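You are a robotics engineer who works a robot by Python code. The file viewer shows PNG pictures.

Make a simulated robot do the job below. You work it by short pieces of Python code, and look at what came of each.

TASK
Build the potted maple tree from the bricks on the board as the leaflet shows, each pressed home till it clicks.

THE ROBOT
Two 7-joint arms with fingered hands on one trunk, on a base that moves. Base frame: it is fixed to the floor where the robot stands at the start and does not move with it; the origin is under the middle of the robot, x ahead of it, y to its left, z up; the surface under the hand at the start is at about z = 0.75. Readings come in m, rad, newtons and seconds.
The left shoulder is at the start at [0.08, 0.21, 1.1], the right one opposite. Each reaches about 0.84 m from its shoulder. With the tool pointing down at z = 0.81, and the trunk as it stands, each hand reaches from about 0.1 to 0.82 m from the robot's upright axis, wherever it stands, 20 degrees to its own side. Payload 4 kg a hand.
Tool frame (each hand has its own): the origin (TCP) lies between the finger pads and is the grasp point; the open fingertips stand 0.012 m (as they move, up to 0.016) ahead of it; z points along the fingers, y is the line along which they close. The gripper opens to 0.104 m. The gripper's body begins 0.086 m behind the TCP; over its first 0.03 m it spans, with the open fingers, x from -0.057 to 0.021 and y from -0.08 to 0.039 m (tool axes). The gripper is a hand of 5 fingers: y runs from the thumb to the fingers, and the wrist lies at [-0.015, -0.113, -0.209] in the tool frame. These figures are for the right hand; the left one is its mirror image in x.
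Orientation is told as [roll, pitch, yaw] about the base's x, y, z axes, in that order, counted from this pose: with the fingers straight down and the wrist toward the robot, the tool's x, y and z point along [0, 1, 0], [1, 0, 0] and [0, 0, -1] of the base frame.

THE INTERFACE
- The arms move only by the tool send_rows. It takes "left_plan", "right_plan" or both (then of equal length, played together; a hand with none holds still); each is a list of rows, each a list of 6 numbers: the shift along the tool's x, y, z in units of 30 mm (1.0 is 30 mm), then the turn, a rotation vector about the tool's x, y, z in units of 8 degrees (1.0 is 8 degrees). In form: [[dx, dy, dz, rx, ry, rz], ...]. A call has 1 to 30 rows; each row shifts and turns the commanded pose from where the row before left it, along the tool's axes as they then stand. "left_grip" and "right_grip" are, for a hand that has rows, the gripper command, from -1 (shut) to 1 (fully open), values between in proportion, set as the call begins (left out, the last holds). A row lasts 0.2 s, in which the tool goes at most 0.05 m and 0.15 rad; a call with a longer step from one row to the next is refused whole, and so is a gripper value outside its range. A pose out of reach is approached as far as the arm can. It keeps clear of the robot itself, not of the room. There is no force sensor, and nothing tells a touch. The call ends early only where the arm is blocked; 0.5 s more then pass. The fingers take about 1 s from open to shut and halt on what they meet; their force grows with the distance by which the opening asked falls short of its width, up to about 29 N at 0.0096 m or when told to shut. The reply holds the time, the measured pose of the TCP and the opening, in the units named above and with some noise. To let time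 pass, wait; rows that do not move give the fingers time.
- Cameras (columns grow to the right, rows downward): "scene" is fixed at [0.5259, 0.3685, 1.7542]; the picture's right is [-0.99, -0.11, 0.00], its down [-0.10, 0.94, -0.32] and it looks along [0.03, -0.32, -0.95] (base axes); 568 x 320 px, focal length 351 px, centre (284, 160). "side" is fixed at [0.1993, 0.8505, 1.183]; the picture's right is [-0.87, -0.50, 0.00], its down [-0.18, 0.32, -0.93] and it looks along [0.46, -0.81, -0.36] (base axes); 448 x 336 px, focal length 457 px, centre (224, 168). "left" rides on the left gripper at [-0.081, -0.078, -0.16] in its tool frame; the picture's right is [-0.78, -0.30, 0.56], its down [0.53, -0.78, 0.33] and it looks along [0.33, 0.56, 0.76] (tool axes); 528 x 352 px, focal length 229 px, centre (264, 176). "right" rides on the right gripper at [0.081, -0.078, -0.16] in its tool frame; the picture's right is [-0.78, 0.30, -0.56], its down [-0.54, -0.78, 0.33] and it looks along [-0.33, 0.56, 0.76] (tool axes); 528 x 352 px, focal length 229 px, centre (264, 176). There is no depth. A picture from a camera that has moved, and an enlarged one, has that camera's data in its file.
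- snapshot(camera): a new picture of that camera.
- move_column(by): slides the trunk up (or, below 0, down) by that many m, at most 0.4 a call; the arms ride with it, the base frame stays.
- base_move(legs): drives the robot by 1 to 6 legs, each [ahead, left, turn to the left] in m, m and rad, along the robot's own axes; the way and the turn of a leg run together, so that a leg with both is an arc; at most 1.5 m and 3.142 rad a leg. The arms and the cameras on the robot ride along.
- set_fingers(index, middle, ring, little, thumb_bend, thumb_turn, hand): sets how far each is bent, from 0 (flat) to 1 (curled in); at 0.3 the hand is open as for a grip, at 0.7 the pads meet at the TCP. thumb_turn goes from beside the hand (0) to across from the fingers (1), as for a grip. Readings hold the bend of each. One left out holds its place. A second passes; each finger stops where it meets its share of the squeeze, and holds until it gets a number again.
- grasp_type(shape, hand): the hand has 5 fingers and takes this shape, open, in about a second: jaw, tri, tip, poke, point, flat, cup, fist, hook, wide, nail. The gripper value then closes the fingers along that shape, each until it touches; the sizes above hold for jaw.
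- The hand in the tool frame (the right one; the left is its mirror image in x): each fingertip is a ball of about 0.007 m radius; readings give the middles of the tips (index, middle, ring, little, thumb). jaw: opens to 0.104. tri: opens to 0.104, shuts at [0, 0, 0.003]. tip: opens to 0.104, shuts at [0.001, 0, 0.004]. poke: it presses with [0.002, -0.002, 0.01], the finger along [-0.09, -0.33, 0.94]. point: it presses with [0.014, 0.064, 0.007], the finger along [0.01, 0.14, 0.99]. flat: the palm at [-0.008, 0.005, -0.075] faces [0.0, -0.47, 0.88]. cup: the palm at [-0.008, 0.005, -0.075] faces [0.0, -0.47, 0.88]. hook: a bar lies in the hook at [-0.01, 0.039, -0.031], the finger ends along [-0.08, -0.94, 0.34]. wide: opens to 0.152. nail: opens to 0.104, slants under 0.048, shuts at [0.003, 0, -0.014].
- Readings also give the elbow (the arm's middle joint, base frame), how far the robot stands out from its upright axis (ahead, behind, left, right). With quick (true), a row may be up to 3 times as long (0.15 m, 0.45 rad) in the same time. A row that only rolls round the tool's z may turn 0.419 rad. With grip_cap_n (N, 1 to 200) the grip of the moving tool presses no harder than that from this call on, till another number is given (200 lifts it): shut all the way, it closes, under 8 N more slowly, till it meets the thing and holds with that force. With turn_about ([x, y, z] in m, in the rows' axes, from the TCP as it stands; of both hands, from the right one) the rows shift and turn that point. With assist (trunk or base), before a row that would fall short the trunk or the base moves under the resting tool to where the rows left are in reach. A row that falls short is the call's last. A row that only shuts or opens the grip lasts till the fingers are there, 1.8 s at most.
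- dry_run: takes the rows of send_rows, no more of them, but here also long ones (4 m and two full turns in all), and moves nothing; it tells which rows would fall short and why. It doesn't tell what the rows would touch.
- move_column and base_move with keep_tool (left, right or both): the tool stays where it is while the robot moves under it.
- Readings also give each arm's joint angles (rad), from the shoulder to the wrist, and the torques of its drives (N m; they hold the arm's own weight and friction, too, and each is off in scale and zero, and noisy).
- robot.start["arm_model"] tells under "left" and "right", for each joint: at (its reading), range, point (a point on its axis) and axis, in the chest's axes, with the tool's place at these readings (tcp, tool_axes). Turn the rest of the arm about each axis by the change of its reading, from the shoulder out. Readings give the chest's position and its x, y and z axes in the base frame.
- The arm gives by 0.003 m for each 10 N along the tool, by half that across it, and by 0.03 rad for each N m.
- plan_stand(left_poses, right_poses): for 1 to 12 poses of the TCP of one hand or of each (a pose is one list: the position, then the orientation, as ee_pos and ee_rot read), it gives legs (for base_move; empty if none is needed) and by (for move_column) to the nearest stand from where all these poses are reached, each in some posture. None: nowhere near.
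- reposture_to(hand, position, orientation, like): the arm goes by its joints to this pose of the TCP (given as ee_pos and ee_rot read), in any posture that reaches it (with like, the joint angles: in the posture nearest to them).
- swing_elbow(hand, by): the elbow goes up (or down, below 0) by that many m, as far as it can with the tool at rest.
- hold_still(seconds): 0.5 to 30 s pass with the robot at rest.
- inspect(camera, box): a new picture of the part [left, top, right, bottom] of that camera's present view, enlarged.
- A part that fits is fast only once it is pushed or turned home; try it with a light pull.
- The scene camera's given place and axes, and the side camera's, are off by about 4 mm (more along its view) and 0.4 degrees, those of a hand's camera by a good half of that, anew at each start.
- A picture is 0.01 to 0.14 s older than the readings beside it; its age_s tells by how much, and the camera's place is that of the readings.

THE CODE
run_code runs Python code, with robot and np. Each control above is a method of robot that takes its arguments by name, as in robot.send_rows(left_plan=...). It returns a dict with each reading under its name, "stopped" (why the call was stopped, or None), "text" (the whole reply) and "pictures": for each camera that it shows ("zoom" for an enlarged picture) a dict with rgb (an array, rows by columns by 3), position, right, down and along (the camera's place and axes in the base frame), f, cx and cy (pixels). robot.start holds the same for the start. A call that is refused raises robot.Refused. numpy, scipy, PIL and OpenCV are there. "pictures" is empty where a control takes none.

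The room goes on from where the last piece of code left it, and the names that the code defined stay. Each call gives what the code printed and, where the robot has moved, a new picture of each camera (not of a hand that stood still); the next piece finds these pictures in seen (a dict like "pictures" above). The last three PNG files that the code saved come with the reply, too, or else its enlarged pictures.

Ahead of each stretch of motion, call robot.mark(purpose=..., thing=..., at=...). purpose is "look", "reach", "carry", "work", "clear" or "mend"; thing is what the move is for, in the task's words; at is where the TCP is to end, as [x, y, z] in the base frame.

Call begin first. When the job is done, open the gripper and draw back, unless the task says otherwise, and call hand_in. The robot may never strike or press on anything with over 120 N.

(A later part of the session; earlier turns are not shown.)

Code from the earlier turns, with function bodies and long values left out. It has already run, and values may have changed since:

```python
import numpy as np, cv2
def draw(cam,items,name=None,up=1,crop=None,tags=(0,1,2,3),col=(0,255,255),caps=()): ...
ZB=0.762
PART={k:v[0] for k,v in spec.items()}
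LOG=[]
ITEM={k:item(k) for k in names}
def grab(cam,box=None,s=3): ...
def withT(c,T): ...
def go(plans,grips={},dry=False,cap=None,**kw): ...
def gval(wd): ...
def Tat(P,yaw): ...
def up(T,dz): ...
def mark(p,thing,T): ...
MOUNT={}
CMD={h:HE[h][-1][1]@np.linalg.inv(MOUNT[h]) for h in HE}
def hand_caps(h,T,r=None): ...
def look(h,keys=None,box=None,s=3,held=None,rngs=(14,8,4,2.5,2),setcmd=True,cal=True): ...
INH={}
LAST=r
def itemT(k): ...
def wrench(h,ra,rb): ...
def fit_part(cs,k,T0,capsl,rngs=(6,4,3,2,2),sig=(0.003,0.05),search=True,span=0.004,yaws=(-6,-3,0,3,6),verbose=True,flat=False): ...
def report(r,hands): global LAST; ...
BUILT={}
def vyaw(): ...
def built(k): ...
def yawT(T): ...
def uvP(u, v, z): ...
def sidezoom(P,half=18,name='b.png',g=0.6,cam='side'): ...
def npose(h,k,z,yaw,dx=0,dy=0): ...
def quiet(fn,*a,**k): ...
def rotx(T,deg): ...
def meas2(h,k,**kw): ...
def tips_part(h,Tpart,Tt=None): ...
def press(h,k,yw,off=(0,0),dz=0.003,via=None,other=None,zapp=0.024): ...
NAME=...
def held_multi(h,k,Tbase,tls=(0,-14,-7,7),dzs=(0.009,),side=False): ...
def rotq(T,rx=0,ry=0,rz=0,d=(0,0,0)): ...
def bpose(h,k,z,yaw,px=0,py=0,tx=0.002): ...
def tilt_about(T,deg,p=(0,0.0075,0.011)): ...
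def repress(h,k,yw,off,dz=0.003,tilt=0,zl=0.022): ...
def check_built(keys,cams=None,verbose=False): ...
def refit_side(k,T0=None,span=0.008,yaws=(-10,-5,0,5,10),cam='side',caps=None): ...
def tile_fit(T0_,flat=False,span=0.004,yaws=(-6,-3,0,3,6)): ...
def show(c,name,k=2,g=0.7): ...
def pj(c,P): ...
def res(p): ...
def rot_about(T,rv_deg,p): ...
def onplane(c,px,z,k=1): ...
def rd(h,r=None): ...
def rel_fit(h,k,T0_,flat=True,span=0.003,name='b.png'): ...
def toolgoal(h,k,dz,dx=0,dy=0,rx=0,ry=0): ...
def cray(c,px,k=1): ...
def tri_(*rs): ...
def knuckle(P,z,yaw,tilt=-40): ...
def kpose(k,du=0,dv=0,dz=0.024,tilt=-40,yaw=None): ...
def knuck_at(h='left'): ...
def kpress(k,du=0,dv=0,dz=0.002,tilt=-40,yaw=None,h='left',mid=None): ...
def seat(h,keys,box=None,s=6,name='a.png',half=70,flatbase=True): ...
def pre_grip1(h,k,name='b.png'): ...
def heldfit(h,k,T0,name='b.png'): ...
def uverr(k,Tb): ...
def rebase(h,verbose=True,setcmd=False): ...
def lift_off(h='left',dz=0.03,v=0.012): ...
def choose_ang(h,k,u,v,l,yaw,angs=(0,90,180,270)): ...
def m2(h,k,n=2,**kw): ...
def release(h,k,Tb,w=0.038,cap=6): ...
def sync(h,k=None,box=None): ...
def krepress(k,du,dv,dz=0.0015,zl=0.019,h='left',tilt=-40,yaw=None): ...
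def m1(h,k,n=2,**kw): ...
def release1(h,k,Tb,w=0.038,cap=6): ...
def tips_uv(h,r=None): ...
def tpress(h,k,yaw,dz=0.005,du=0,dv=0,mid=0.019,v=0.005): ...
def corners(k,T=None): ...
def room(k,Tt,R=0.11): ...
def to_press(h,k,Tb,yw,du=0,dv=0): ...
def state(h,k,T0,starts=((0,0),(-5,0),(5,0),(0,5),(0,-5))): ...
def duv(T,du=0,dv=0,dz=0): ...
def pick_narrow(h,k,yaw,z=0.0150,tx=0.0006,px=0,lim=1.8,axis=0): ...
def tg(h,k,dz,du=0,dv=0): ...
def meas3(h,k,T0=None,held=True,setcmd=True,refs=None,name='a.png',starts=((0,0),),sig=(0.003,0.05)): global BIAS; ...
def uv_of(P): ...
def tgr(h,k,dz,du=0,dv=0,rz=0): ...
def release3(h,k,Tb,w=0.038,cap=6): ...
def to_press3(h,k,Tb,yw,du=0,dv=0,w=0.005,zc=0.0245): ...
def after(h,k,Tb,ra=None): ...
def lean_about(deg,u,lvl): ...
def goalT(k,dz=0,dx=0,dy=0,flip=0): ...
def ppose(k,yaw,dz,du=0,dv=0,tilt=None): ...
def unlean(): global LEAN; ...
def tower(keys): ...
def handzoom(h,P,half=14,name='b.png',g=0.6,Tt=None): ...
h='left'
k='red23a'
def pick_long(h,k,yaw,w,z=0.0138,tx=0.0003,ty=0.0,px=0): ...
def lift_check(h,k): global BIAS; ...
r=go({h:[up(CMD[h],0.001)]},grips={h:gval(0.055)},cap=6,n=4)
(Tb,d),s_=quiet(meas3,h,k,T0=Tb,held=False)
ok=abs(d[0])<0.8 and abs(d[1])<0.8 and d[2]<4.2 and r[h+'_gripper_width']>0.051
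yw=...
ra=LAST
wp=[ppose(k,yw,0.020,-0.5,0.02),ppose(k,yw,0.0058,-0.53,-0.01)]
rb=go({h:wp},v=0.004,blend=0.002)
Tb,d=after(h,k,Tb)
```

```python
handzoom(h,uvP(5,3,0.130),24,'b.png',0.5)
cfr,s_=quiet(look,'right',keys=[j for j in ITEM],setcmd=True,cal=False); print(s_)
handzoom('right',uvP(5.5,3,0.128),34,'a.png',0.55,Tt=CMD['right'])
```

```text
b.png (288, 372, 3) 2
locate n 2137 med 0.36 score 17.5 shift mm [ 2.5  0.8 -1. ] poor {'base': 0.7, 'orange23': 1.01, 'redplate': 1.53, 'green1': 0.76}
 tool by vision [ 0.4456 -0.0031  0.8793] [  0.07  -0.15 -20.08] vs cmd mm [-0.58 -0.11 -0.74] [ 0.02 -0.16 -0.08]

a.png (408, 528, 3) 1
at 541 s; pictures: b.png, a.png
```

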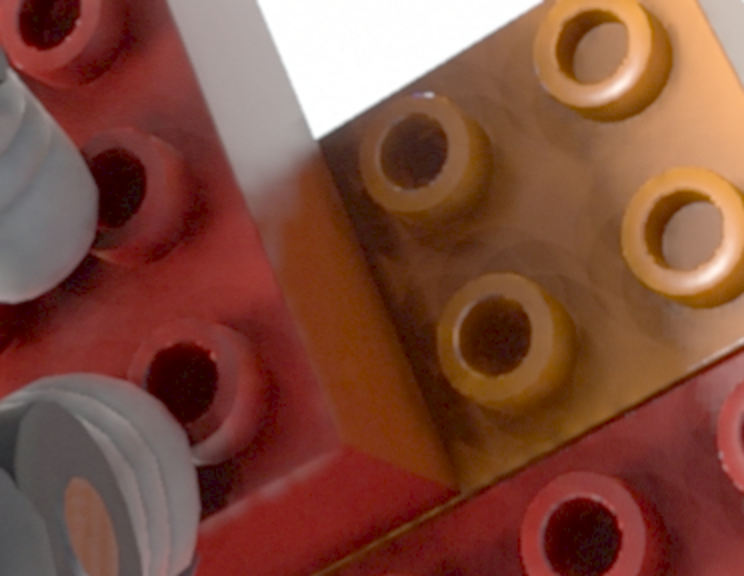

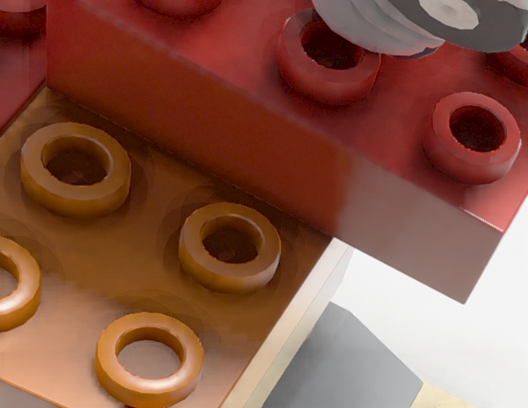

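```python
built('red23a')
mark('clear',NAME['red23a'],up(CMD['left'],0.03))
r=go({'left':[up(CMD['left'],0.008),up(CMD['left'],0.028)]},v=0.009,blend=0.002)
TqL=bpose('left','red23b',ZB+0.0138,6.5,tx=0.0003); room('red23b',TqL)
TqR=bpose('right','orange23',ZB+0.0150,-50,tx=0.0006); room('orange23',TqR)
pl={'left':[Tat([0.60,0.19,CMD['left'][2,3]+0.01],-75),up(TqL,0.09),up(TqL,0.032)],'right':[up(TqR,0.08),up(TqR,0.032)]}
s=quiet(go,pl,dry=True)[0]; print(s.split('\n')[0])
if s.startswith('every'):
    mark('reach',NAME['orange23'],TqR)
    r=go(pl,grips={'left':gval(0.055)},cap=6,v=0.04)
    Tp=pre_grip1('right','orange23')
    TpL=pre_grip1('left','red23b',name='a.png')
```

```text
left t 542.5 stopped None pos [0.5067 0.1144 0.9388] err mm [2.5 3.5 1.5] rot err [-0.5 -0.4 -0.2] w 0.0056 chest z 1.1988 elbow [0.4863, 0.5103, 1.2454]
every row is in reach
left t 547.0 stopped None pos [0.8543 0.3217 0.8041] err mm [2.6 3.8 2. ] rot err [-0.5 -0.3  0. ] w 0.0543 chest z 1.1985 elbow [0.5182, 0.4762, 1.1654]
right t 547.0 stopped None pos [ 0.5223 -0.1602  0.8032] err mm [ 0.2  2.7 -0.1] rot err [-0.2 -0.1  0.2] w 0.0365 chest z 1.1985 elbow [0.1608, -0.1282, 0.9006]
locate n 110 med 0.09 score 23.7 shift mm [5.2 0.2 1.7] poor {}
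 tool by vision [ 0.5218 -0.1623  0.8048] [ -0.29  -0.04 -49.79] vs cmd mm [-0.23  0.57  1.5 ] [-0.22  0.2   0.21]
 part orange23 n 157 med 0.12 score 24.6 vs guess mm [ 0.29 -0.72  0.  ] deg [0.   0.   0.11] sd/px [0.04 0.05 0.  ]
 part in hand mm [ 0.4  1.1 48.5] yaw 40.1
[[-0.4, -25.2, 44.7], [-0.2, 27.8, 45.7]]
Traceback (most recent call last):
  File "code289", line 12, in <module>
    TpL=pre_grip1('left','red23b',name='a.png')
  File "code219", line 4, in pre_grip1
    cf=look(h,keys=[j for j in ITEM if j!=k and j!='base' and j not in BUILT]);caps=hand_caps(h,CMD[h])
  File "code16", line 20, in look
    cf=locate(withT(c,T),keys or [k for k in ITEM if k!=held],caps=caps,extra=extra,rngs=rngs)
ValueError: need at least one array to concatenate
at 547 s; pictures: scene, right, left, side, b.png
```

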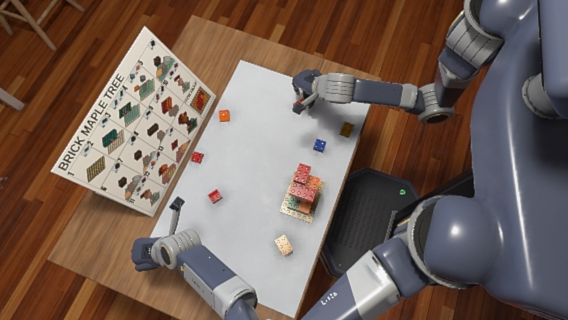

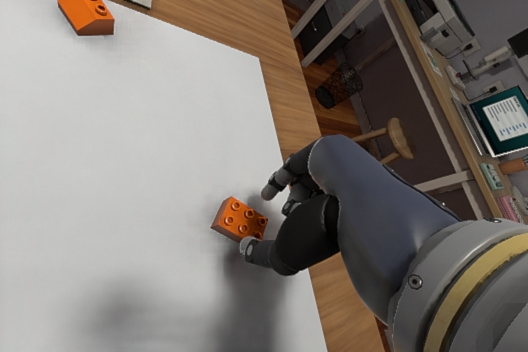

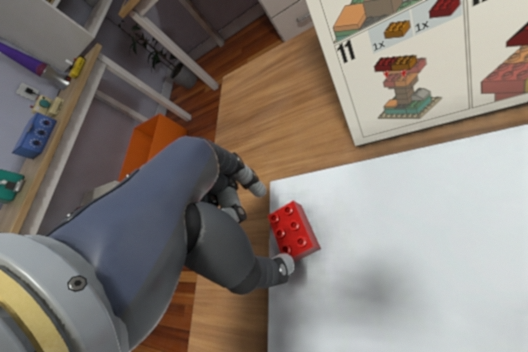

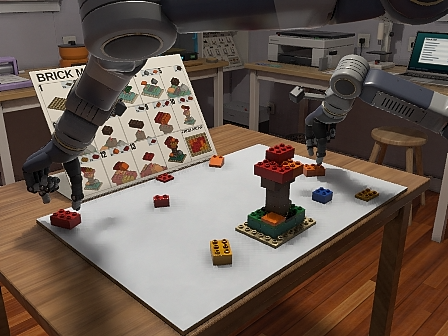

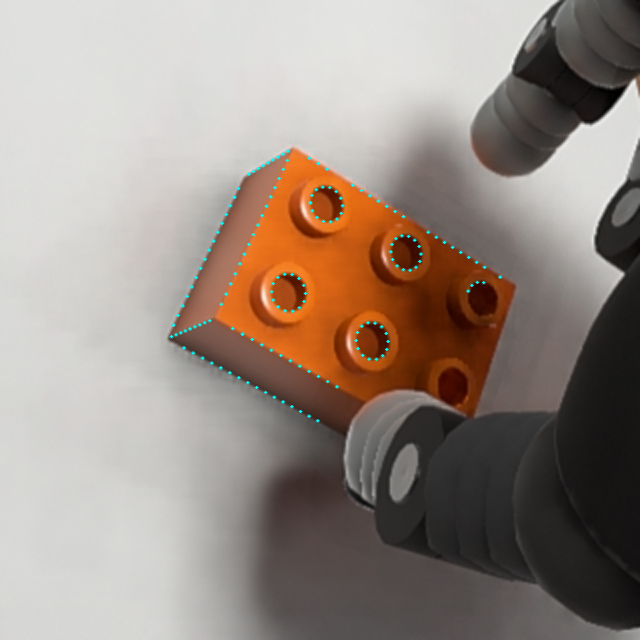

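```python
DV={}
def selflook(h,k):
    cf,s_=quiet(look,h,keys=[j for j in ITEM if j!='base' and j not in BUILT],cal=False)
    print(s_.strip()); DV[h]=CMD[h]@np.linalg.inv(rd(h,LAST))
    tp_=tips_part(h,itemT(k))[[0,4]]; print(h,tp_.round(1).tolist()); return tp_
def heldfit2(h,k,T0=None,name='b.png'):
    ITEM.pop(k,None)
    Tt=DV[h]@rd(h,LAST); CMD[h]=Tt.copy()
    cf=withT(grab(h,[170,150,330,290] if h=='right' else [198,150,358,290],4),Tt@MOUNT[h]); caps=hand_caps(h,Tt)
    T0=Tt@INH[h] if T0 is None else T0
    Tb=fit_part([cf],k,T0,[caps],span=0.002,yaws=(-3,0,3))
    INH[h]=np.linalg.inv(Tt)@Tb
    print(' in hand',(INH[h][:3,3]*1000).round(1),'z-ZB',round((Tb[2,3]-ZB)*1e3,1),'tilt',np.degrees(Tb[:2,2]).round(1),'tips',tips_part(h,Tb)[[0,4]].round(1).tolist())
    draw(cf,[(PART[k],Tb[:3,:3],Tb[:3,3])],caps=caps,up=1,name=name)
    return Tb
tpL=selflook('left','red23b'); tpR=selflook('right','orange23')
TqL=bpose('left','red23b',ZB+0.0140,yawT(itemT('red23b'))+180,tx=0.0003)
TqR=bpose('right','orange23',ZB+0.0148,yawT(itemT('orange23'))-90,tx=0.0003)
r=go({'left':[up(TqL,0.018),TqL],'right':[up(TqR,0.018),TqR]},v=0.012)
tpL=selflook('left','red23b'); tpR=selflook('right','orange23')
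```

```text
locate n 194 med 0.15 score 23.9 shift mm [ 0.1 -2.   1.1] poor {}
 tool by vision [0.8555 0.3212 0.8043] [-0.68 -0.4   6.46] vs cmd mm [3.72 3.27 2.26] [-0.63 -0.48 -0.04]
left [[-38.2, -2.8, 44.5], [32.0, -3.5, 44.9]]
locate n 282 med 0.12 score 24.2 shift mm [ 3.5 -0.1  0.7] poor {}
 tool by vision [ 0.5217 -0.1627  0.804 ] [ -0.13  -0.19 -49.68] vs cmd mm [-0.11 -0.41 -0.8 ] [-0.01 -0.23  0.11]
right [[-0.7, -25.4, 44.0], [-0.6, 27.6, 44.8]]
left t 548.5 stopped None pos [0.8495 0.318  0.7714] err mm [-2.2  0.1  1.1] rot err [ 0.4 -0.  -0. ] w 0.0543 chest z 1.1972 elbow [0.5216, 0.4626, 1.1471]
right t 548.5 stopped None pos [ 0.5234 -0.1626  0.7709] err mm [ 0.8  0.8 -0.2] rot err [ 0.2  0.1 -0.4] w 0.0365 chest z 1.1972 elbow [0.1497, -0.1417, 0.8979]
locate n 154 med 0.19 score 22.9 shift mm [ 0.4 -1.   0.1] poor {}
 tool by vision [0.8501 0.317  0.7706] [ 0.24 -0.09  6.45] vs cmd mm [-1.6  -0.92  0.34] [ 0.24 -0.06 -0.05]
left [[-32.4, 0.7, 10.6], [37.8, -0.0, 11.4]]
locate n 150 med 0.13 score 23.4 shift mm [ 2.   0.3 -0.1] poor {}
 tool by vision [ 0.5223 -0.1639  0.7708] [  0.06   0.3  -50.18] vs cmd mm [-0.28 -0.5  -0.23] [ 0.27  0.14 -0.26]
right [[-1.3, -26.7, 10.6], [-0.7, 26.3, 11.9]]
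at 548 s; pictures: scene, right, left, side, 6606_zoom.png, 6607_zoom.png, 6608_zoom.png
```

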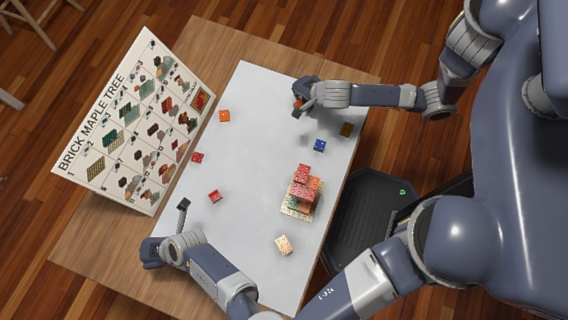

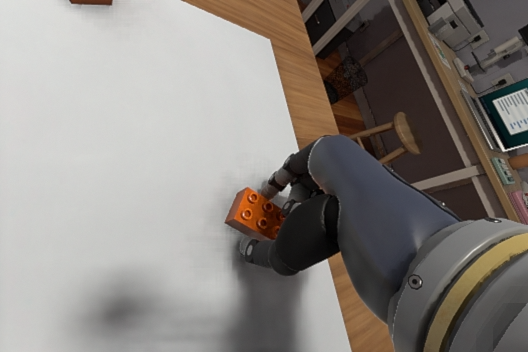

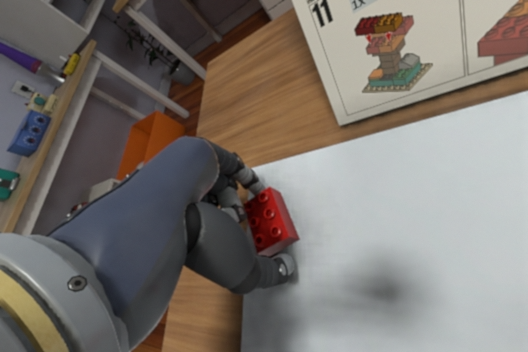

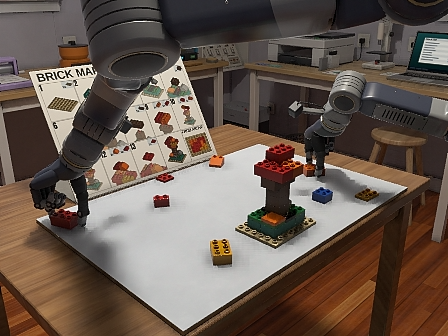

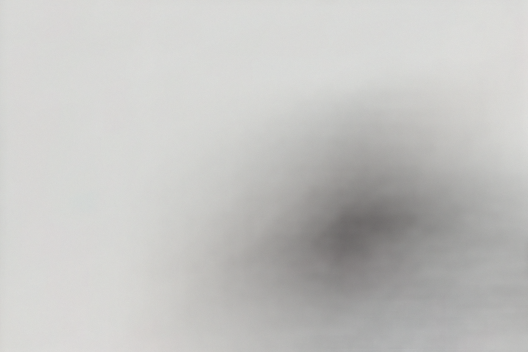

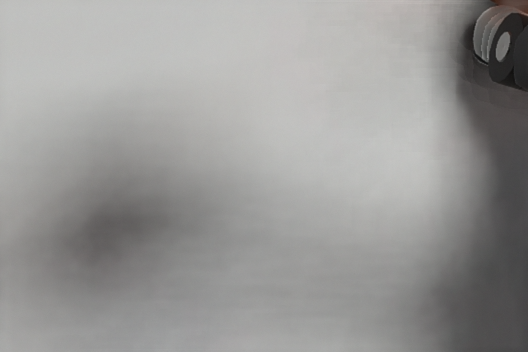

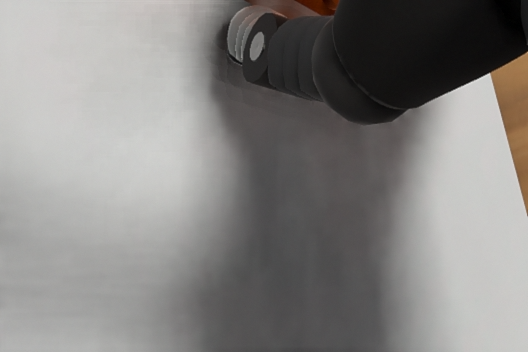

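```python
r=robot.send_rows(left_plan=[[0]*6],right_plan=[[0]*6],left_grip=float(gval(0.041)),right_grip=float(gval(0.025)),grip_cap_n=6); LOG.append(r); report(r,['left','right'])
TbR=heldfit2('right','orange23',itemT('orange23'))
TbL=heldfit2('left','red23b',itemT('red23b'),name='a.png')
choose_ang('right','orange23',2.5,4,20,-15,(0,180)); choose_ang('left','red23b',2.5,2,20,-105,(0,180))
BIAS=np.zeros(3)
mark('carry',NAME['orange23'],tg('right','orange23',0.003))
r=go({hh:[up(CMD[hh],0.010),up(CMD[hh],0.03)] for hh in('left','right')},v=0.009)
TbR=heldfit2('right','orange23')
TbL=heldfit2('left','red23b',name='a.png')
```

```text
left t 549.6 stopped None pos [0.8496 0.3183 0.7712] err mm [-0.5  1.3  0.6] rot err [0.2 0.1 0. ] w 0.044 chest z 1.1972 elbow [0.5216, 0.4626, 1.1471]
right t 549.6 stopped None pos [ 0.5235 -0.1625  0.7711] err mm [1.2 1.4 0.3] rot err [-0.1 -0.  -0.2] w 0.0286 chest z 1.1972 elbow [0.1484, -0.1435, 0.8998]
 part orange23 n 114 med 0.17 score 24.3 vs guess mm [ 0.63 -0.53  0.81] deg [0.93 0.99 0.72] sd/px [0.04 0.23 0.35]
 in hand [ 0.8  0.5 14. ] z-ZB 0.8 tilt [ 1.  -0.9] tips [[-1.2, -21.8, 10.6], [-0.6, 21.3, 10.5]]
 part red23b n 126 med 0.18 score 23.2 vs guess mm [-2.55 -0.8   0.21] deg [0.   0.08 0.12] sd/px [0.15 0.16 0.31]
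 in hand [-0.4 -1.3 13.9] z-ZB 0.2 tilt [ 0.1 -0. ] tips [[-28.6, -0.8, 10.1], [28.9, -0.3, 9.7]]
ang 180 tool yaw -15.8
ang 180 tool yaw -105.0
left t 551.2 stopped None pos [0.8507 0.3167 0.8   ] err mm [ 0.5 -0.6 -0.4] rot err [-0.   0.5 -0. ] w 0.0432 chest z 1.1993 elbow [0.5225, 0.4702, 1.1674]
right t 551.2 stopped None pos [ 0.5227 -0.1619  0.8017] err mm [0.3 1.9 0.7] rot err [-0.1 -0.  -0.2] w 0.0286 chest z 1.1993 elbow [0.162, -0.1285, 0.894]
 part orange23 n 114 med 0.16 score 23.3 vs guess mm [ 0.17 -0.16 -0.16] deg [ 0.04 -0.17 -0.58] sd/px [0.04 0.25 0.38]
 in hand [ 0.9  0.7 14.1] z-ZB 31.3 tilt [ 0.8 -1. ] tips [[-1.0, -21.6, 10.7], [-0.8, 21.5, 10.7]]
 part red23b n 127 med 0.26 score 21.8 vs guess mm [-0.11 -0.11  0.1 ] deg [-0.17  0.03  0.01] sd/px [0.15 0.16 0.32]
 in hand [-0.5 -1.4 13.8] z-ZB 29.1 tilt [0.6 0.3] tips [[-28.7, -0.9, 10.0], [28.8, -0.3, 9.6]]
at 551 s; pictures: scene, right, left, side, b.png, a.png
```

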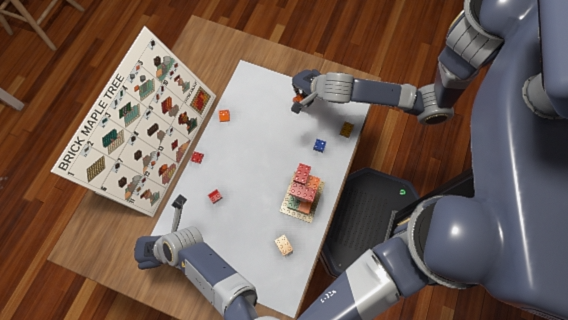

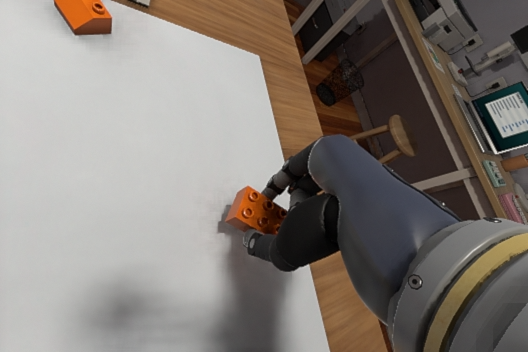

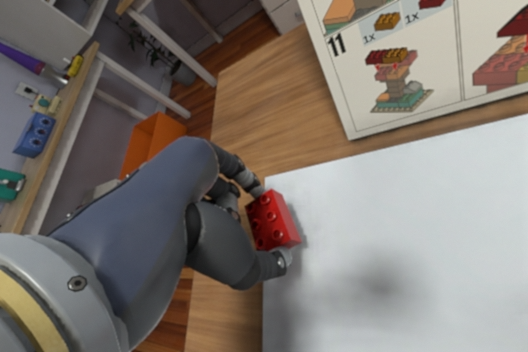

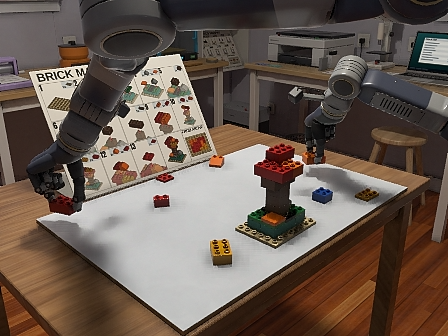

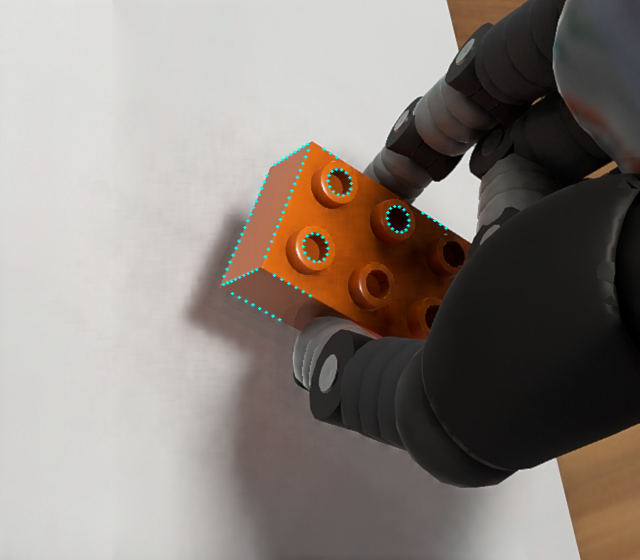

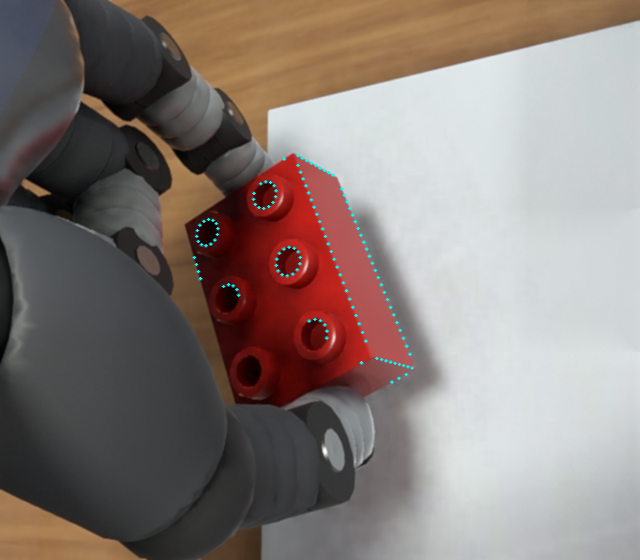

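```python
h='right';k='orange23'
Tg=tg(h,k,0.017,-0.005)
zc=Tg[2,3]+0.030
WAIT_L=Tat([0.73,0.30,0.90],-50)
pl={'right':[Tat([0.52,-0.08,zc-0.005],-40),Tat([0.515,0.03,zc],-26),up(tg(h,k,0.017,-0.006),0.028),Tg],'left':[up(CMD['left'],0.04),WAIT_L]}
s=quiet(go,pl,dry=True)[0]; print(s.split('\n')[0])
if s.startswith('every'):
    r=go(pl,v=0.03,blend=0.012)
    Tb,d=meas3(h,k)
```

```text
every row is in reach
right t 555.6 stopped None pos [0.5154 0.1546 0.9118] err mm [ 0.8  1.5 -3.6] rot err [-0.3  0.1 -0.3] w 0.0269 chest z 1.1991 elbow [0.2303, 0.0065, 0.932]
left t 555.6 stopped None pos [0.7274 0.2999 0.9   ] err mm [-2.6 -0.1  0. ] rot err [ 0.4 -0.3  0.3] w 0.0437 chest z 1.1991 elbow [0.4229, 0.5557, 1.1999]
base n 1864 med 0.36 score 16.8 moved mm [ 0.95 -0.34  0.  ] deg [-0.    0.    0.87]
locate n 2111 med 0.41 score 19.8 shift mm [ 1.9  1.  -0.8] poor {'yellow23': 0.73}
part orange23 n 248 med 0.16 score 23.5 vs gu
   ref red24 [ 0.02 -0.05 -0.16] part red24 n 329 med 0.21 score 20.7 vs 
   ref orange24 [-0.07  0.08  0.02] part orange24 n 207 med 0.15 score 22.0 
   ref red23a [-0.03  0.28 -0.03] part red23a n 103 med 0.14 score 20.0 vs
 => uvz err [-5.42  0.03 13.74] rot u,v,z [ 1.21 -0.45 -1.5 ] in hand [ 0.6  1.1 14.9]
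at 556 s; pictures: scene, right, left, side, a.png
```

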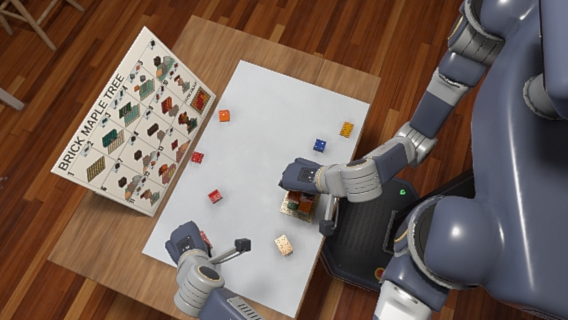

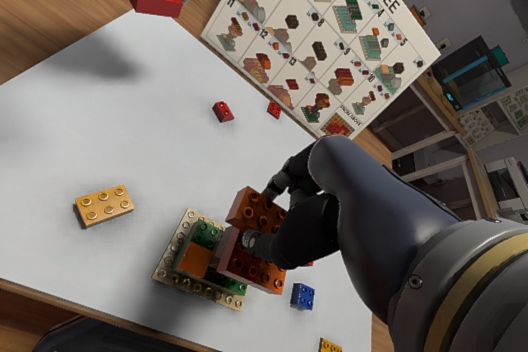

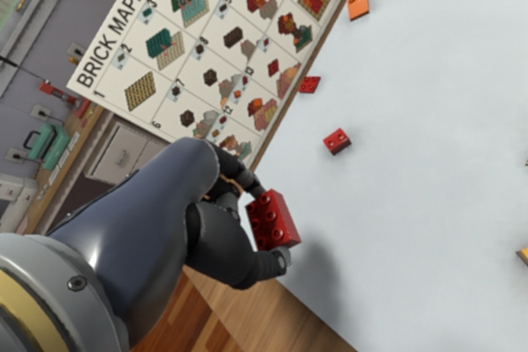

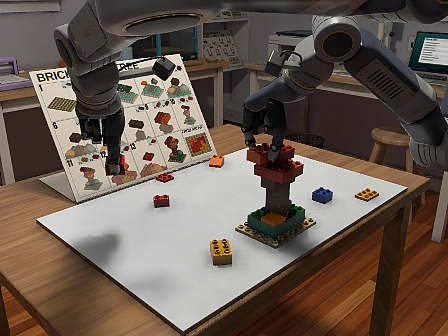

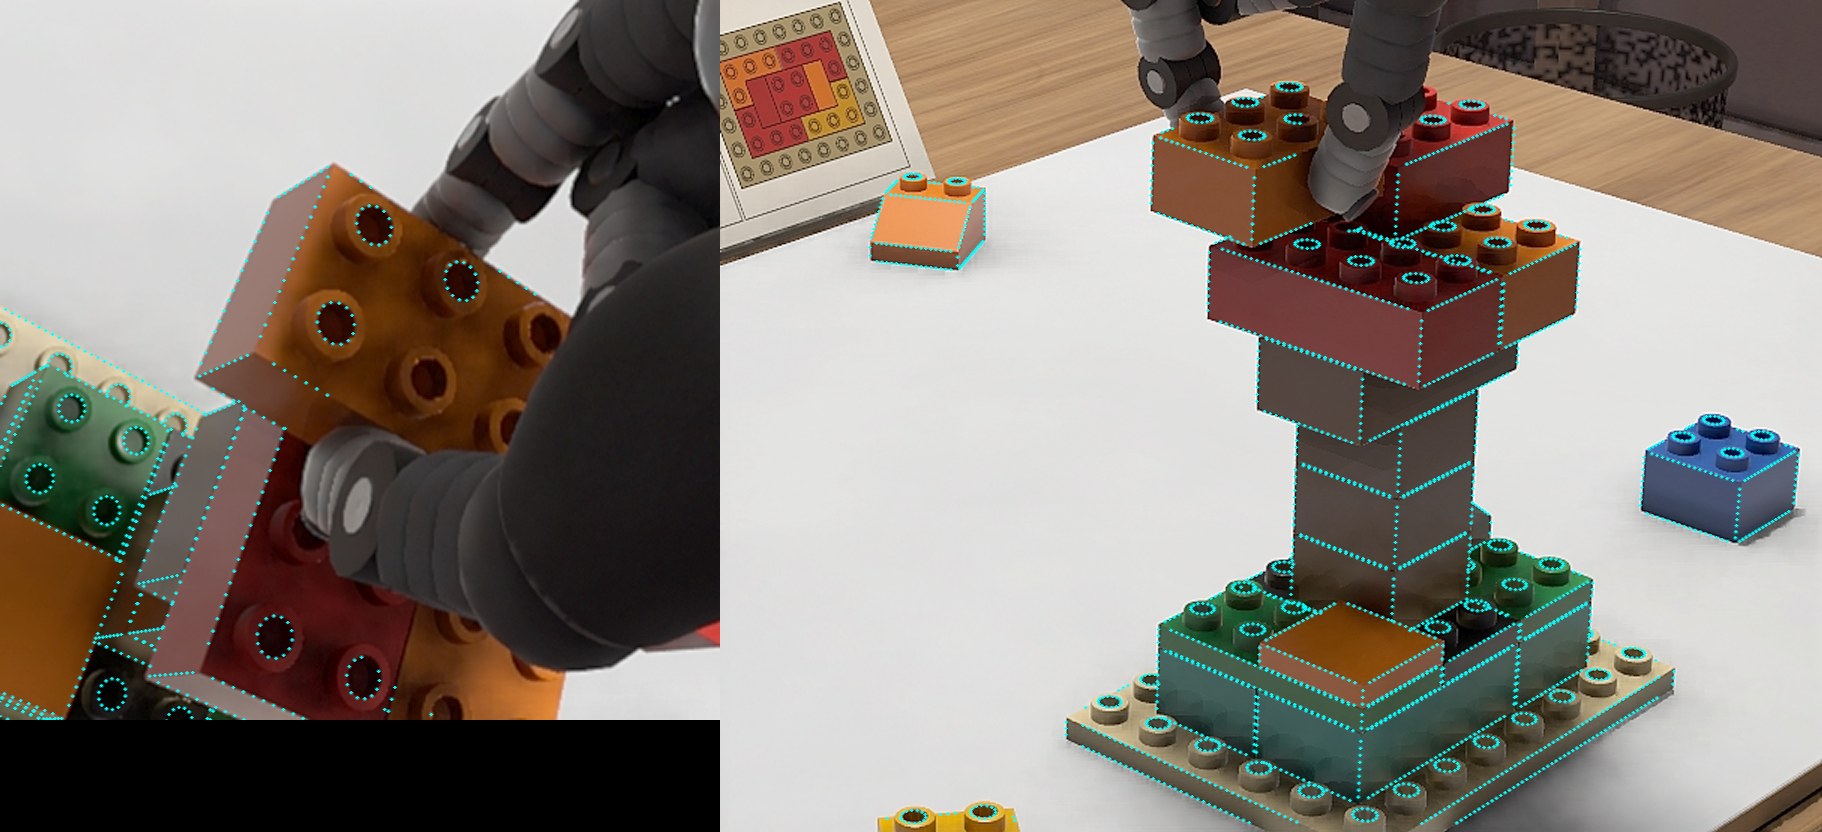

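```python
r=go({h:[tg(h,k,0.0072,-0.0017)]},v=0.004)
Tb,d=meas3(h,k)
```

```text
right t 556.8 stopped None pos [0.5156 0.1511 0.9074] err mm [1.2 1.1 1.1] rot err [ 0.2 -0.1  0.3] w 0.0269 chest z 1.1991 elbow [0.2299, 0.0027, 0.9268]
base n 1771 med 0.34 score 17.1 moved mm [-0.01 -0.    0.  ] deg [ 0.    0.   -0.01]
locate n 2049 med 0.44 score 19.7 shift mm [ 1.8  1.3 -0.2] poor {'teal2': 0.79, 'teal1': 0.98}
part orange23 n 248 med 0.22 score 23.2 vs gu
   ref red24 [ 0.01 -0.1  -0.18] part red24 n 315 med 0.23 score 20.4 vs 
   ref orange24 [-0.05  0.06 -0.  ] part orange24 n 207 med 0.18 score 22.1 
   ref red23a [-0.3   0.15  0.08] part red23a n 70 med 0.13 score 19.6 vs 
 => uvz err [-1.04  1.09  7.74] rot u,v,z [0.05 0.28 0.29] in hand [ 0.6  1.1 14.9]
at 557 s; pictures: scene, right, side, a.png
```

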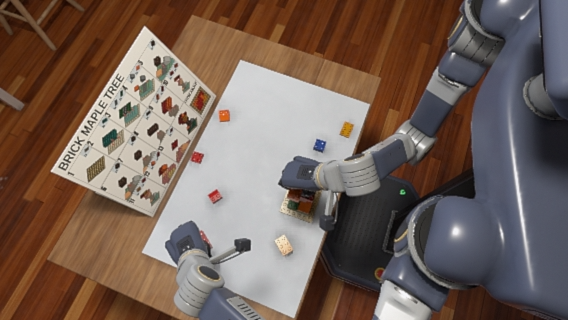

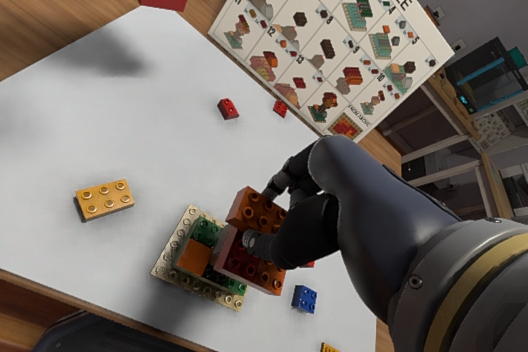

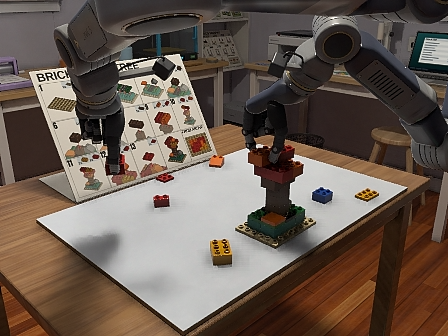

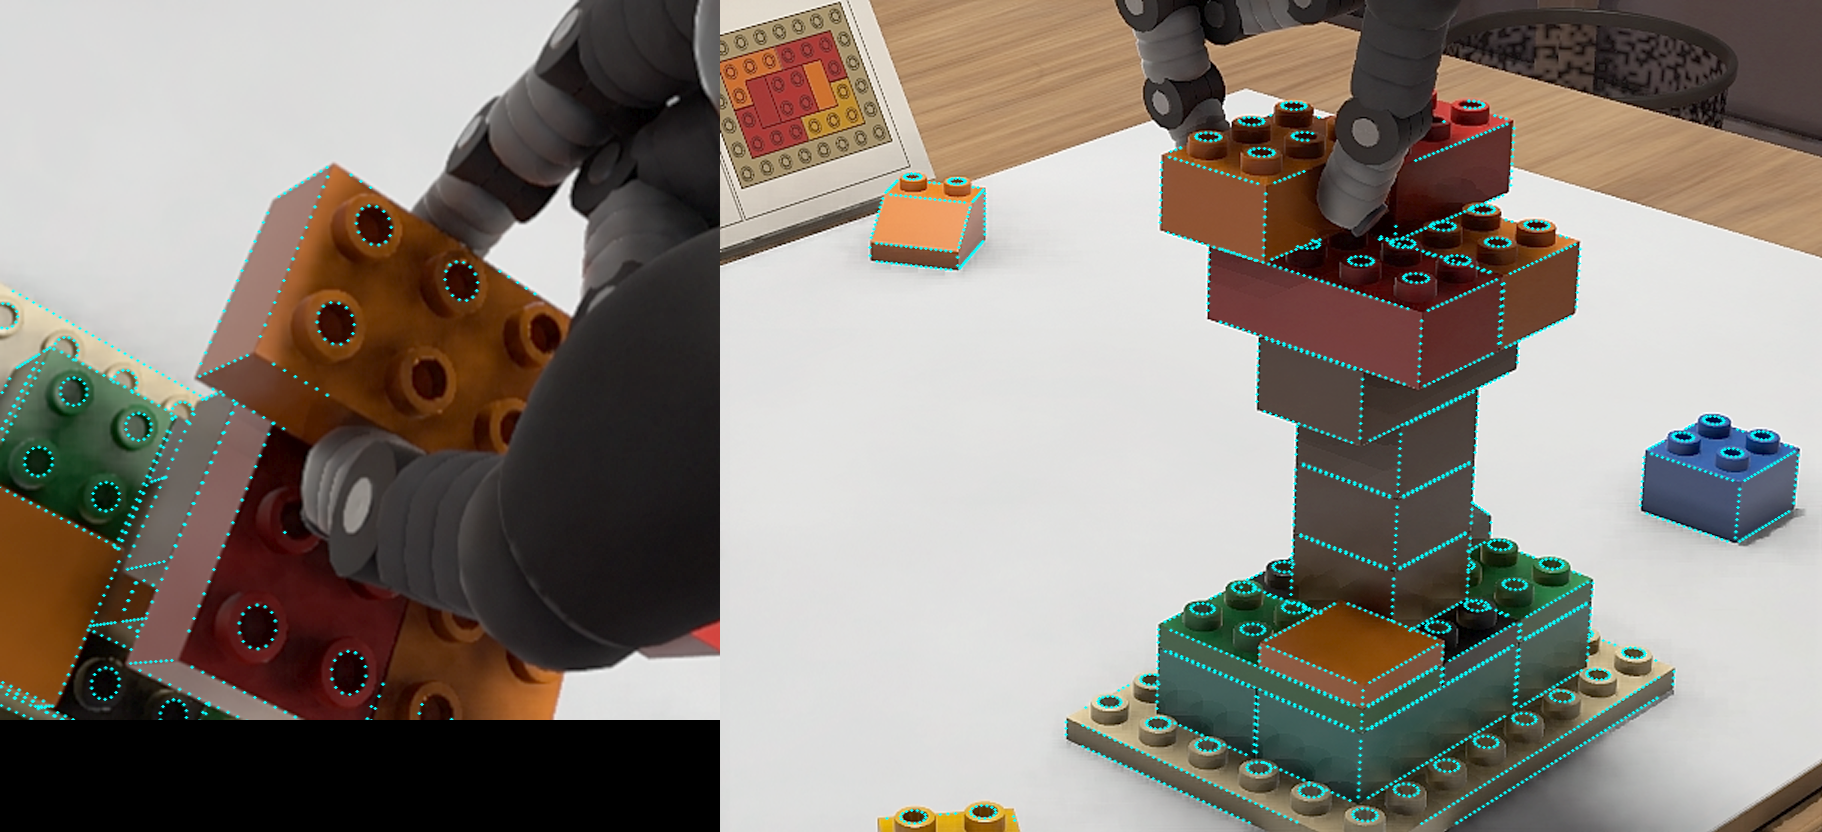

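```python
r=go({h:[tg(h,k,0.0062,0.0002,0),tg(h,k,0.0027,0.0002,0)]},v=0.002,blend=0.001)
Tb,d=meas3(h,k)
```

```text
right t 558.2 stopped None pos [0.513  0.1497 0.9025] err mm [-0.9  1.5  0.7] rot err [-0.4 -0.2  0. ] w 0.0269 chest z 1.1991 elbow [0.2279, -0.0011, 0.9269]
base n 1728 med 0.35 score 17.1 moved mm [ 0.01 -0.    0.  ] deg [ 0.    0.   -0.01]
locate n 1999 med 0.44 score 19.6 shift mm [ 2.1 -0.1  0.2] poor {'teal2': 0.79, 'teal1': 0.71, 'orange24': 0.
part orange23 n 246 med 0.23 score 23.2 vs gu
   ref red24 [ 0.04 -0.05 -0.2 ] part red24 n 267 med 0.24 score 20.8 vs 
   ref orange24 [ 0.05  0.15 -0.08] part orange24 n 187 med 0.17 score 22.3 
   ref red23a [-0.37  0.15  0.13] part red23a n 56 med 0.18 score 19.4 vs 
 => uvz err [-0.37 -0.87  3.99] rot u,v,z [ 0.26 -0.16  0.08] in hand [ 0.7  1.  14.6]
at 558 s; pictures: scene, right, side, a.png
```

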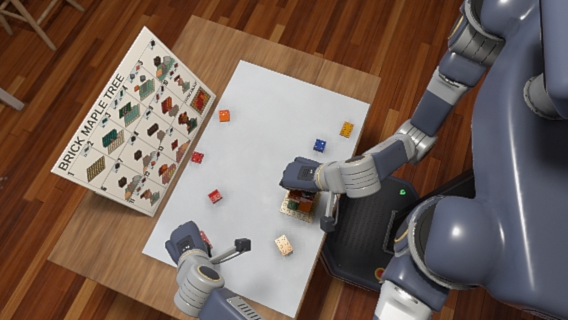

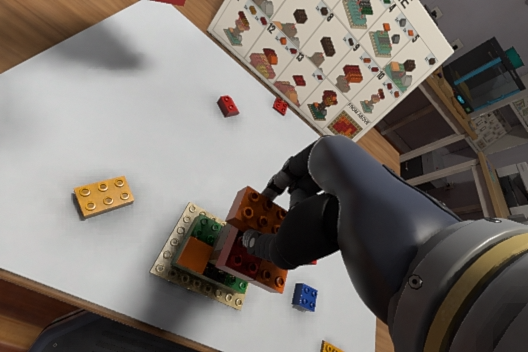

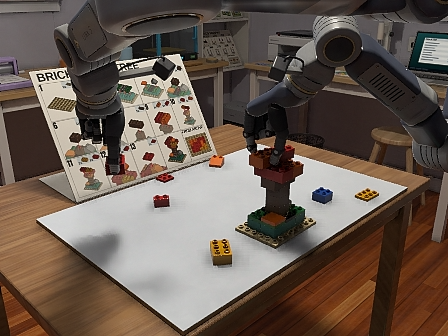

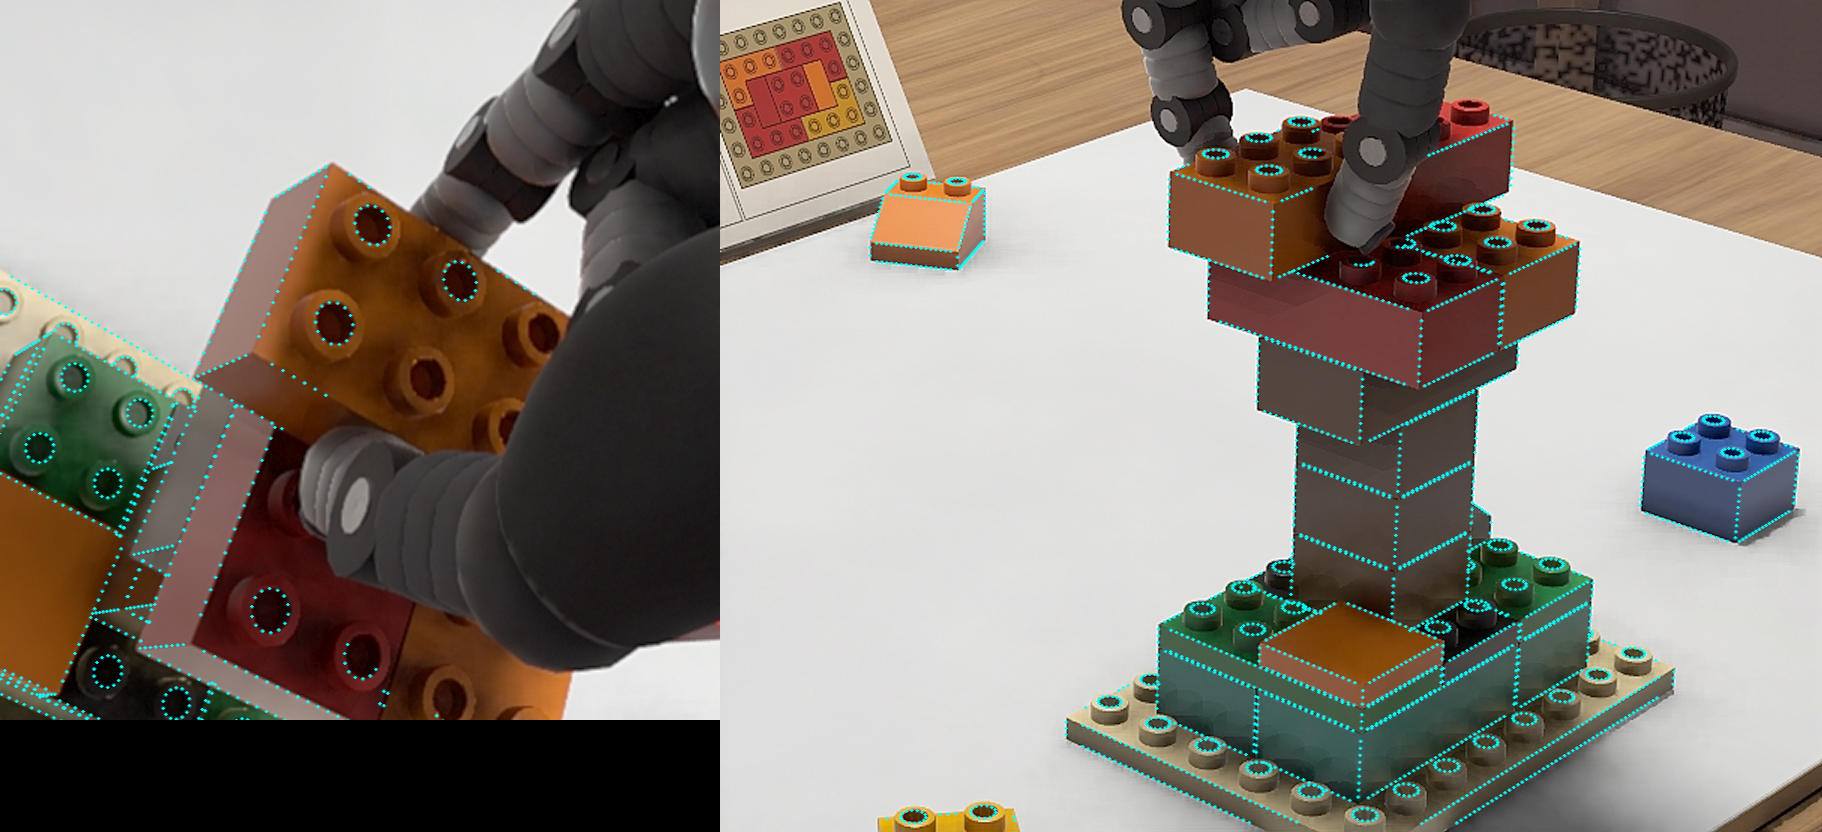

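```python
r=go({h:[tg(h,k,0.0048,0.0001,0.0001),tg(h,k,0.0033,0.0001,0.0001)]},v=0.0015,blend=0.0005)
Tb,d=meas3(h,k)
```

```text
right t 559.1 stopped None pos [0.514  0.1478 0.9022] err mm [-0.2 -0.3  0.1] rot err [ 0.1  0.  -0.1] w 0.0269 chest z 1.1991 elbow [0.2279, -0.0011, 0.9269]
base n 1721 med 0.38 score 17.1 moved mm [ 0.11 -0.12  0.  ] deg [0.   0.   0.04]
locate n 2026 med 0.49 score 19.5 shift mm [ 2.   0.5 -0.1] poor {'yellow23': 0.75, 'teal2': 0.8, 'teal1': 1.2
part orange23 n 246 med 0.2 score 23.1 vs gue
   ref red24 [ 0.02 -0.05 -0.16] part red24 n 272 med 0.23 score 20.6 vs 
   ref orange24 [-0.05  0.11  0.02] part orange24 n 192 med 0.17 score 22.4 
   ref red23a [-0.27  0.24  0.1 ] part red23a n 60 med 0.16 score 19.5 vs 
 => uvz err [-0.07  0.15  3.55] rot u,v,z [-0.34  0.08  0.06] in hand [ 0.7  0.9 14.7]
at 559 s; pictures: scene, side, a.png
```

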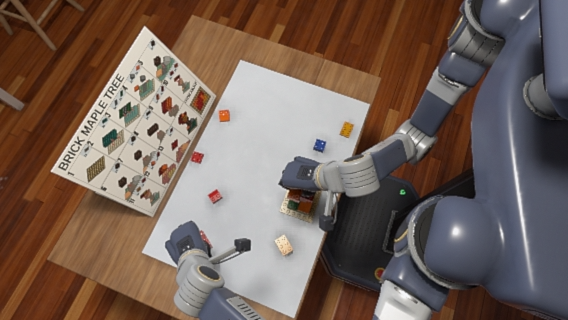

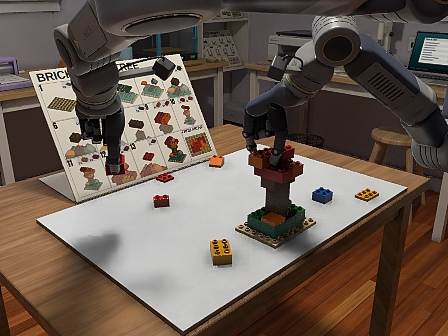

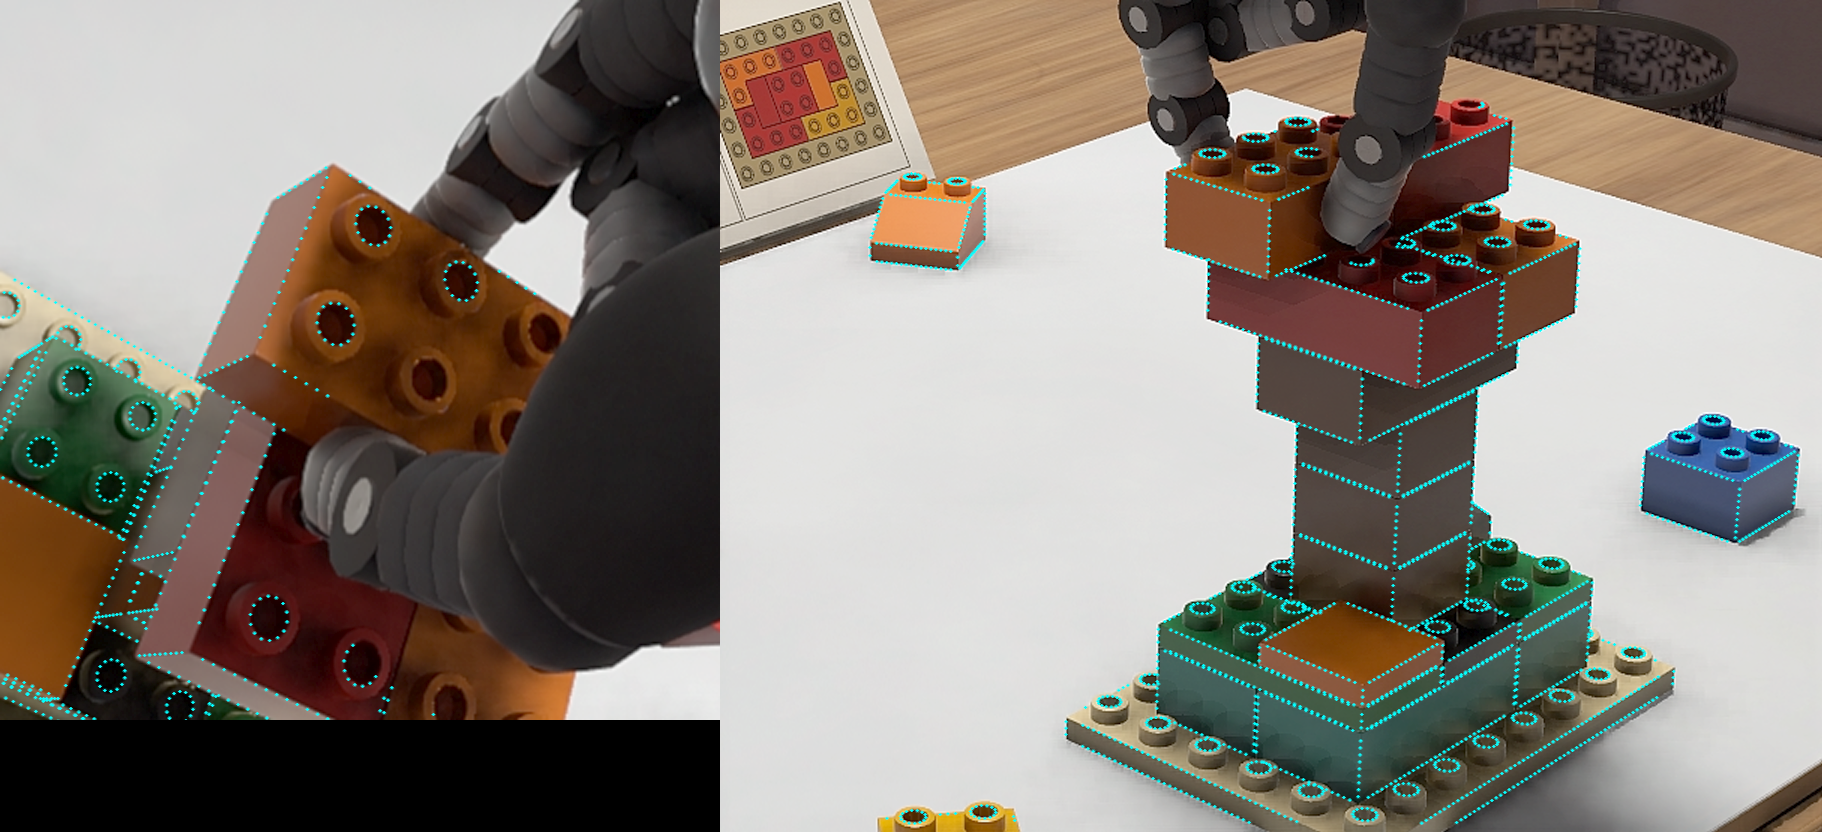

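```python
Tb,ok=release3(h,k,Tb)
if ok:
    yw=vyaw()
    Tb=to_press3(h,k,Tb,yw,0.53,0.0,w=0.006)
```

```text
right t 560.4 stopped None pos [0.5148 0.1494 0.9025] err mm [ 0.3  1.3 -0.1] rot err [-0.1  0.   0. ] w 0.0376 chest z 1.1991 elbow [0.2279, -0.0011, 0.9269]
[[0.0002, 0.0261, 0.0044], [-0.0081, -0.0035, -0.0501], [-0.0003, -0.027, 0.0031]] [0.55, 0.95, 0.97, 0.98, 0.56, 1.0] [-0.48, 12.02, -0.44, 3.77, -0.42, 0.53, 0.02]
 => uvz err [-0.15  0.11  3.45] rot u,v,z [-0.09 -0.38  0.23] in hand [ 1.   0.6 14.4]
captured True
right t 561.9 stopped None pos [0.5126 0.1429 0.9293] err mm [-0.3  2.3  1.3] rot err [-0.4  0.1  0.1] w 0.0381 chest z 1.1991 elbow [0.2319, 0.004, 0.9322]
right t 563.6 stopped None pos [0.5126 0.1431 0.9292] err mm [-0.3  2.5  1.2] rot err [-0.4  0.1  0.1] w 0.008 chest z 1.1991 elbow [0.2319, 0.004, 0.9322]
[[0.0021, 0.0066, 0.0016], [-0.009, -0.0037, -0.0479], [0.0002, -0.0059, 0.0009]] [0.71, 0.94, 0.96, 0.97, 0.68, 1.0] [-0.72, 11.97, -0.84, 3.46, -0.4, 0.48, -0.05]
 => uvz err [-0.16  0.11  3.43] rot u,v,z [-0.2  -0.37  0.11] in hand [ 8.9 -1.8 40.7]
[[2.9, 4.42, 170.92], [3.02, 3.64, 171.09]] 147.2
at 564 s; pictures: scene, right, side, a.png
```

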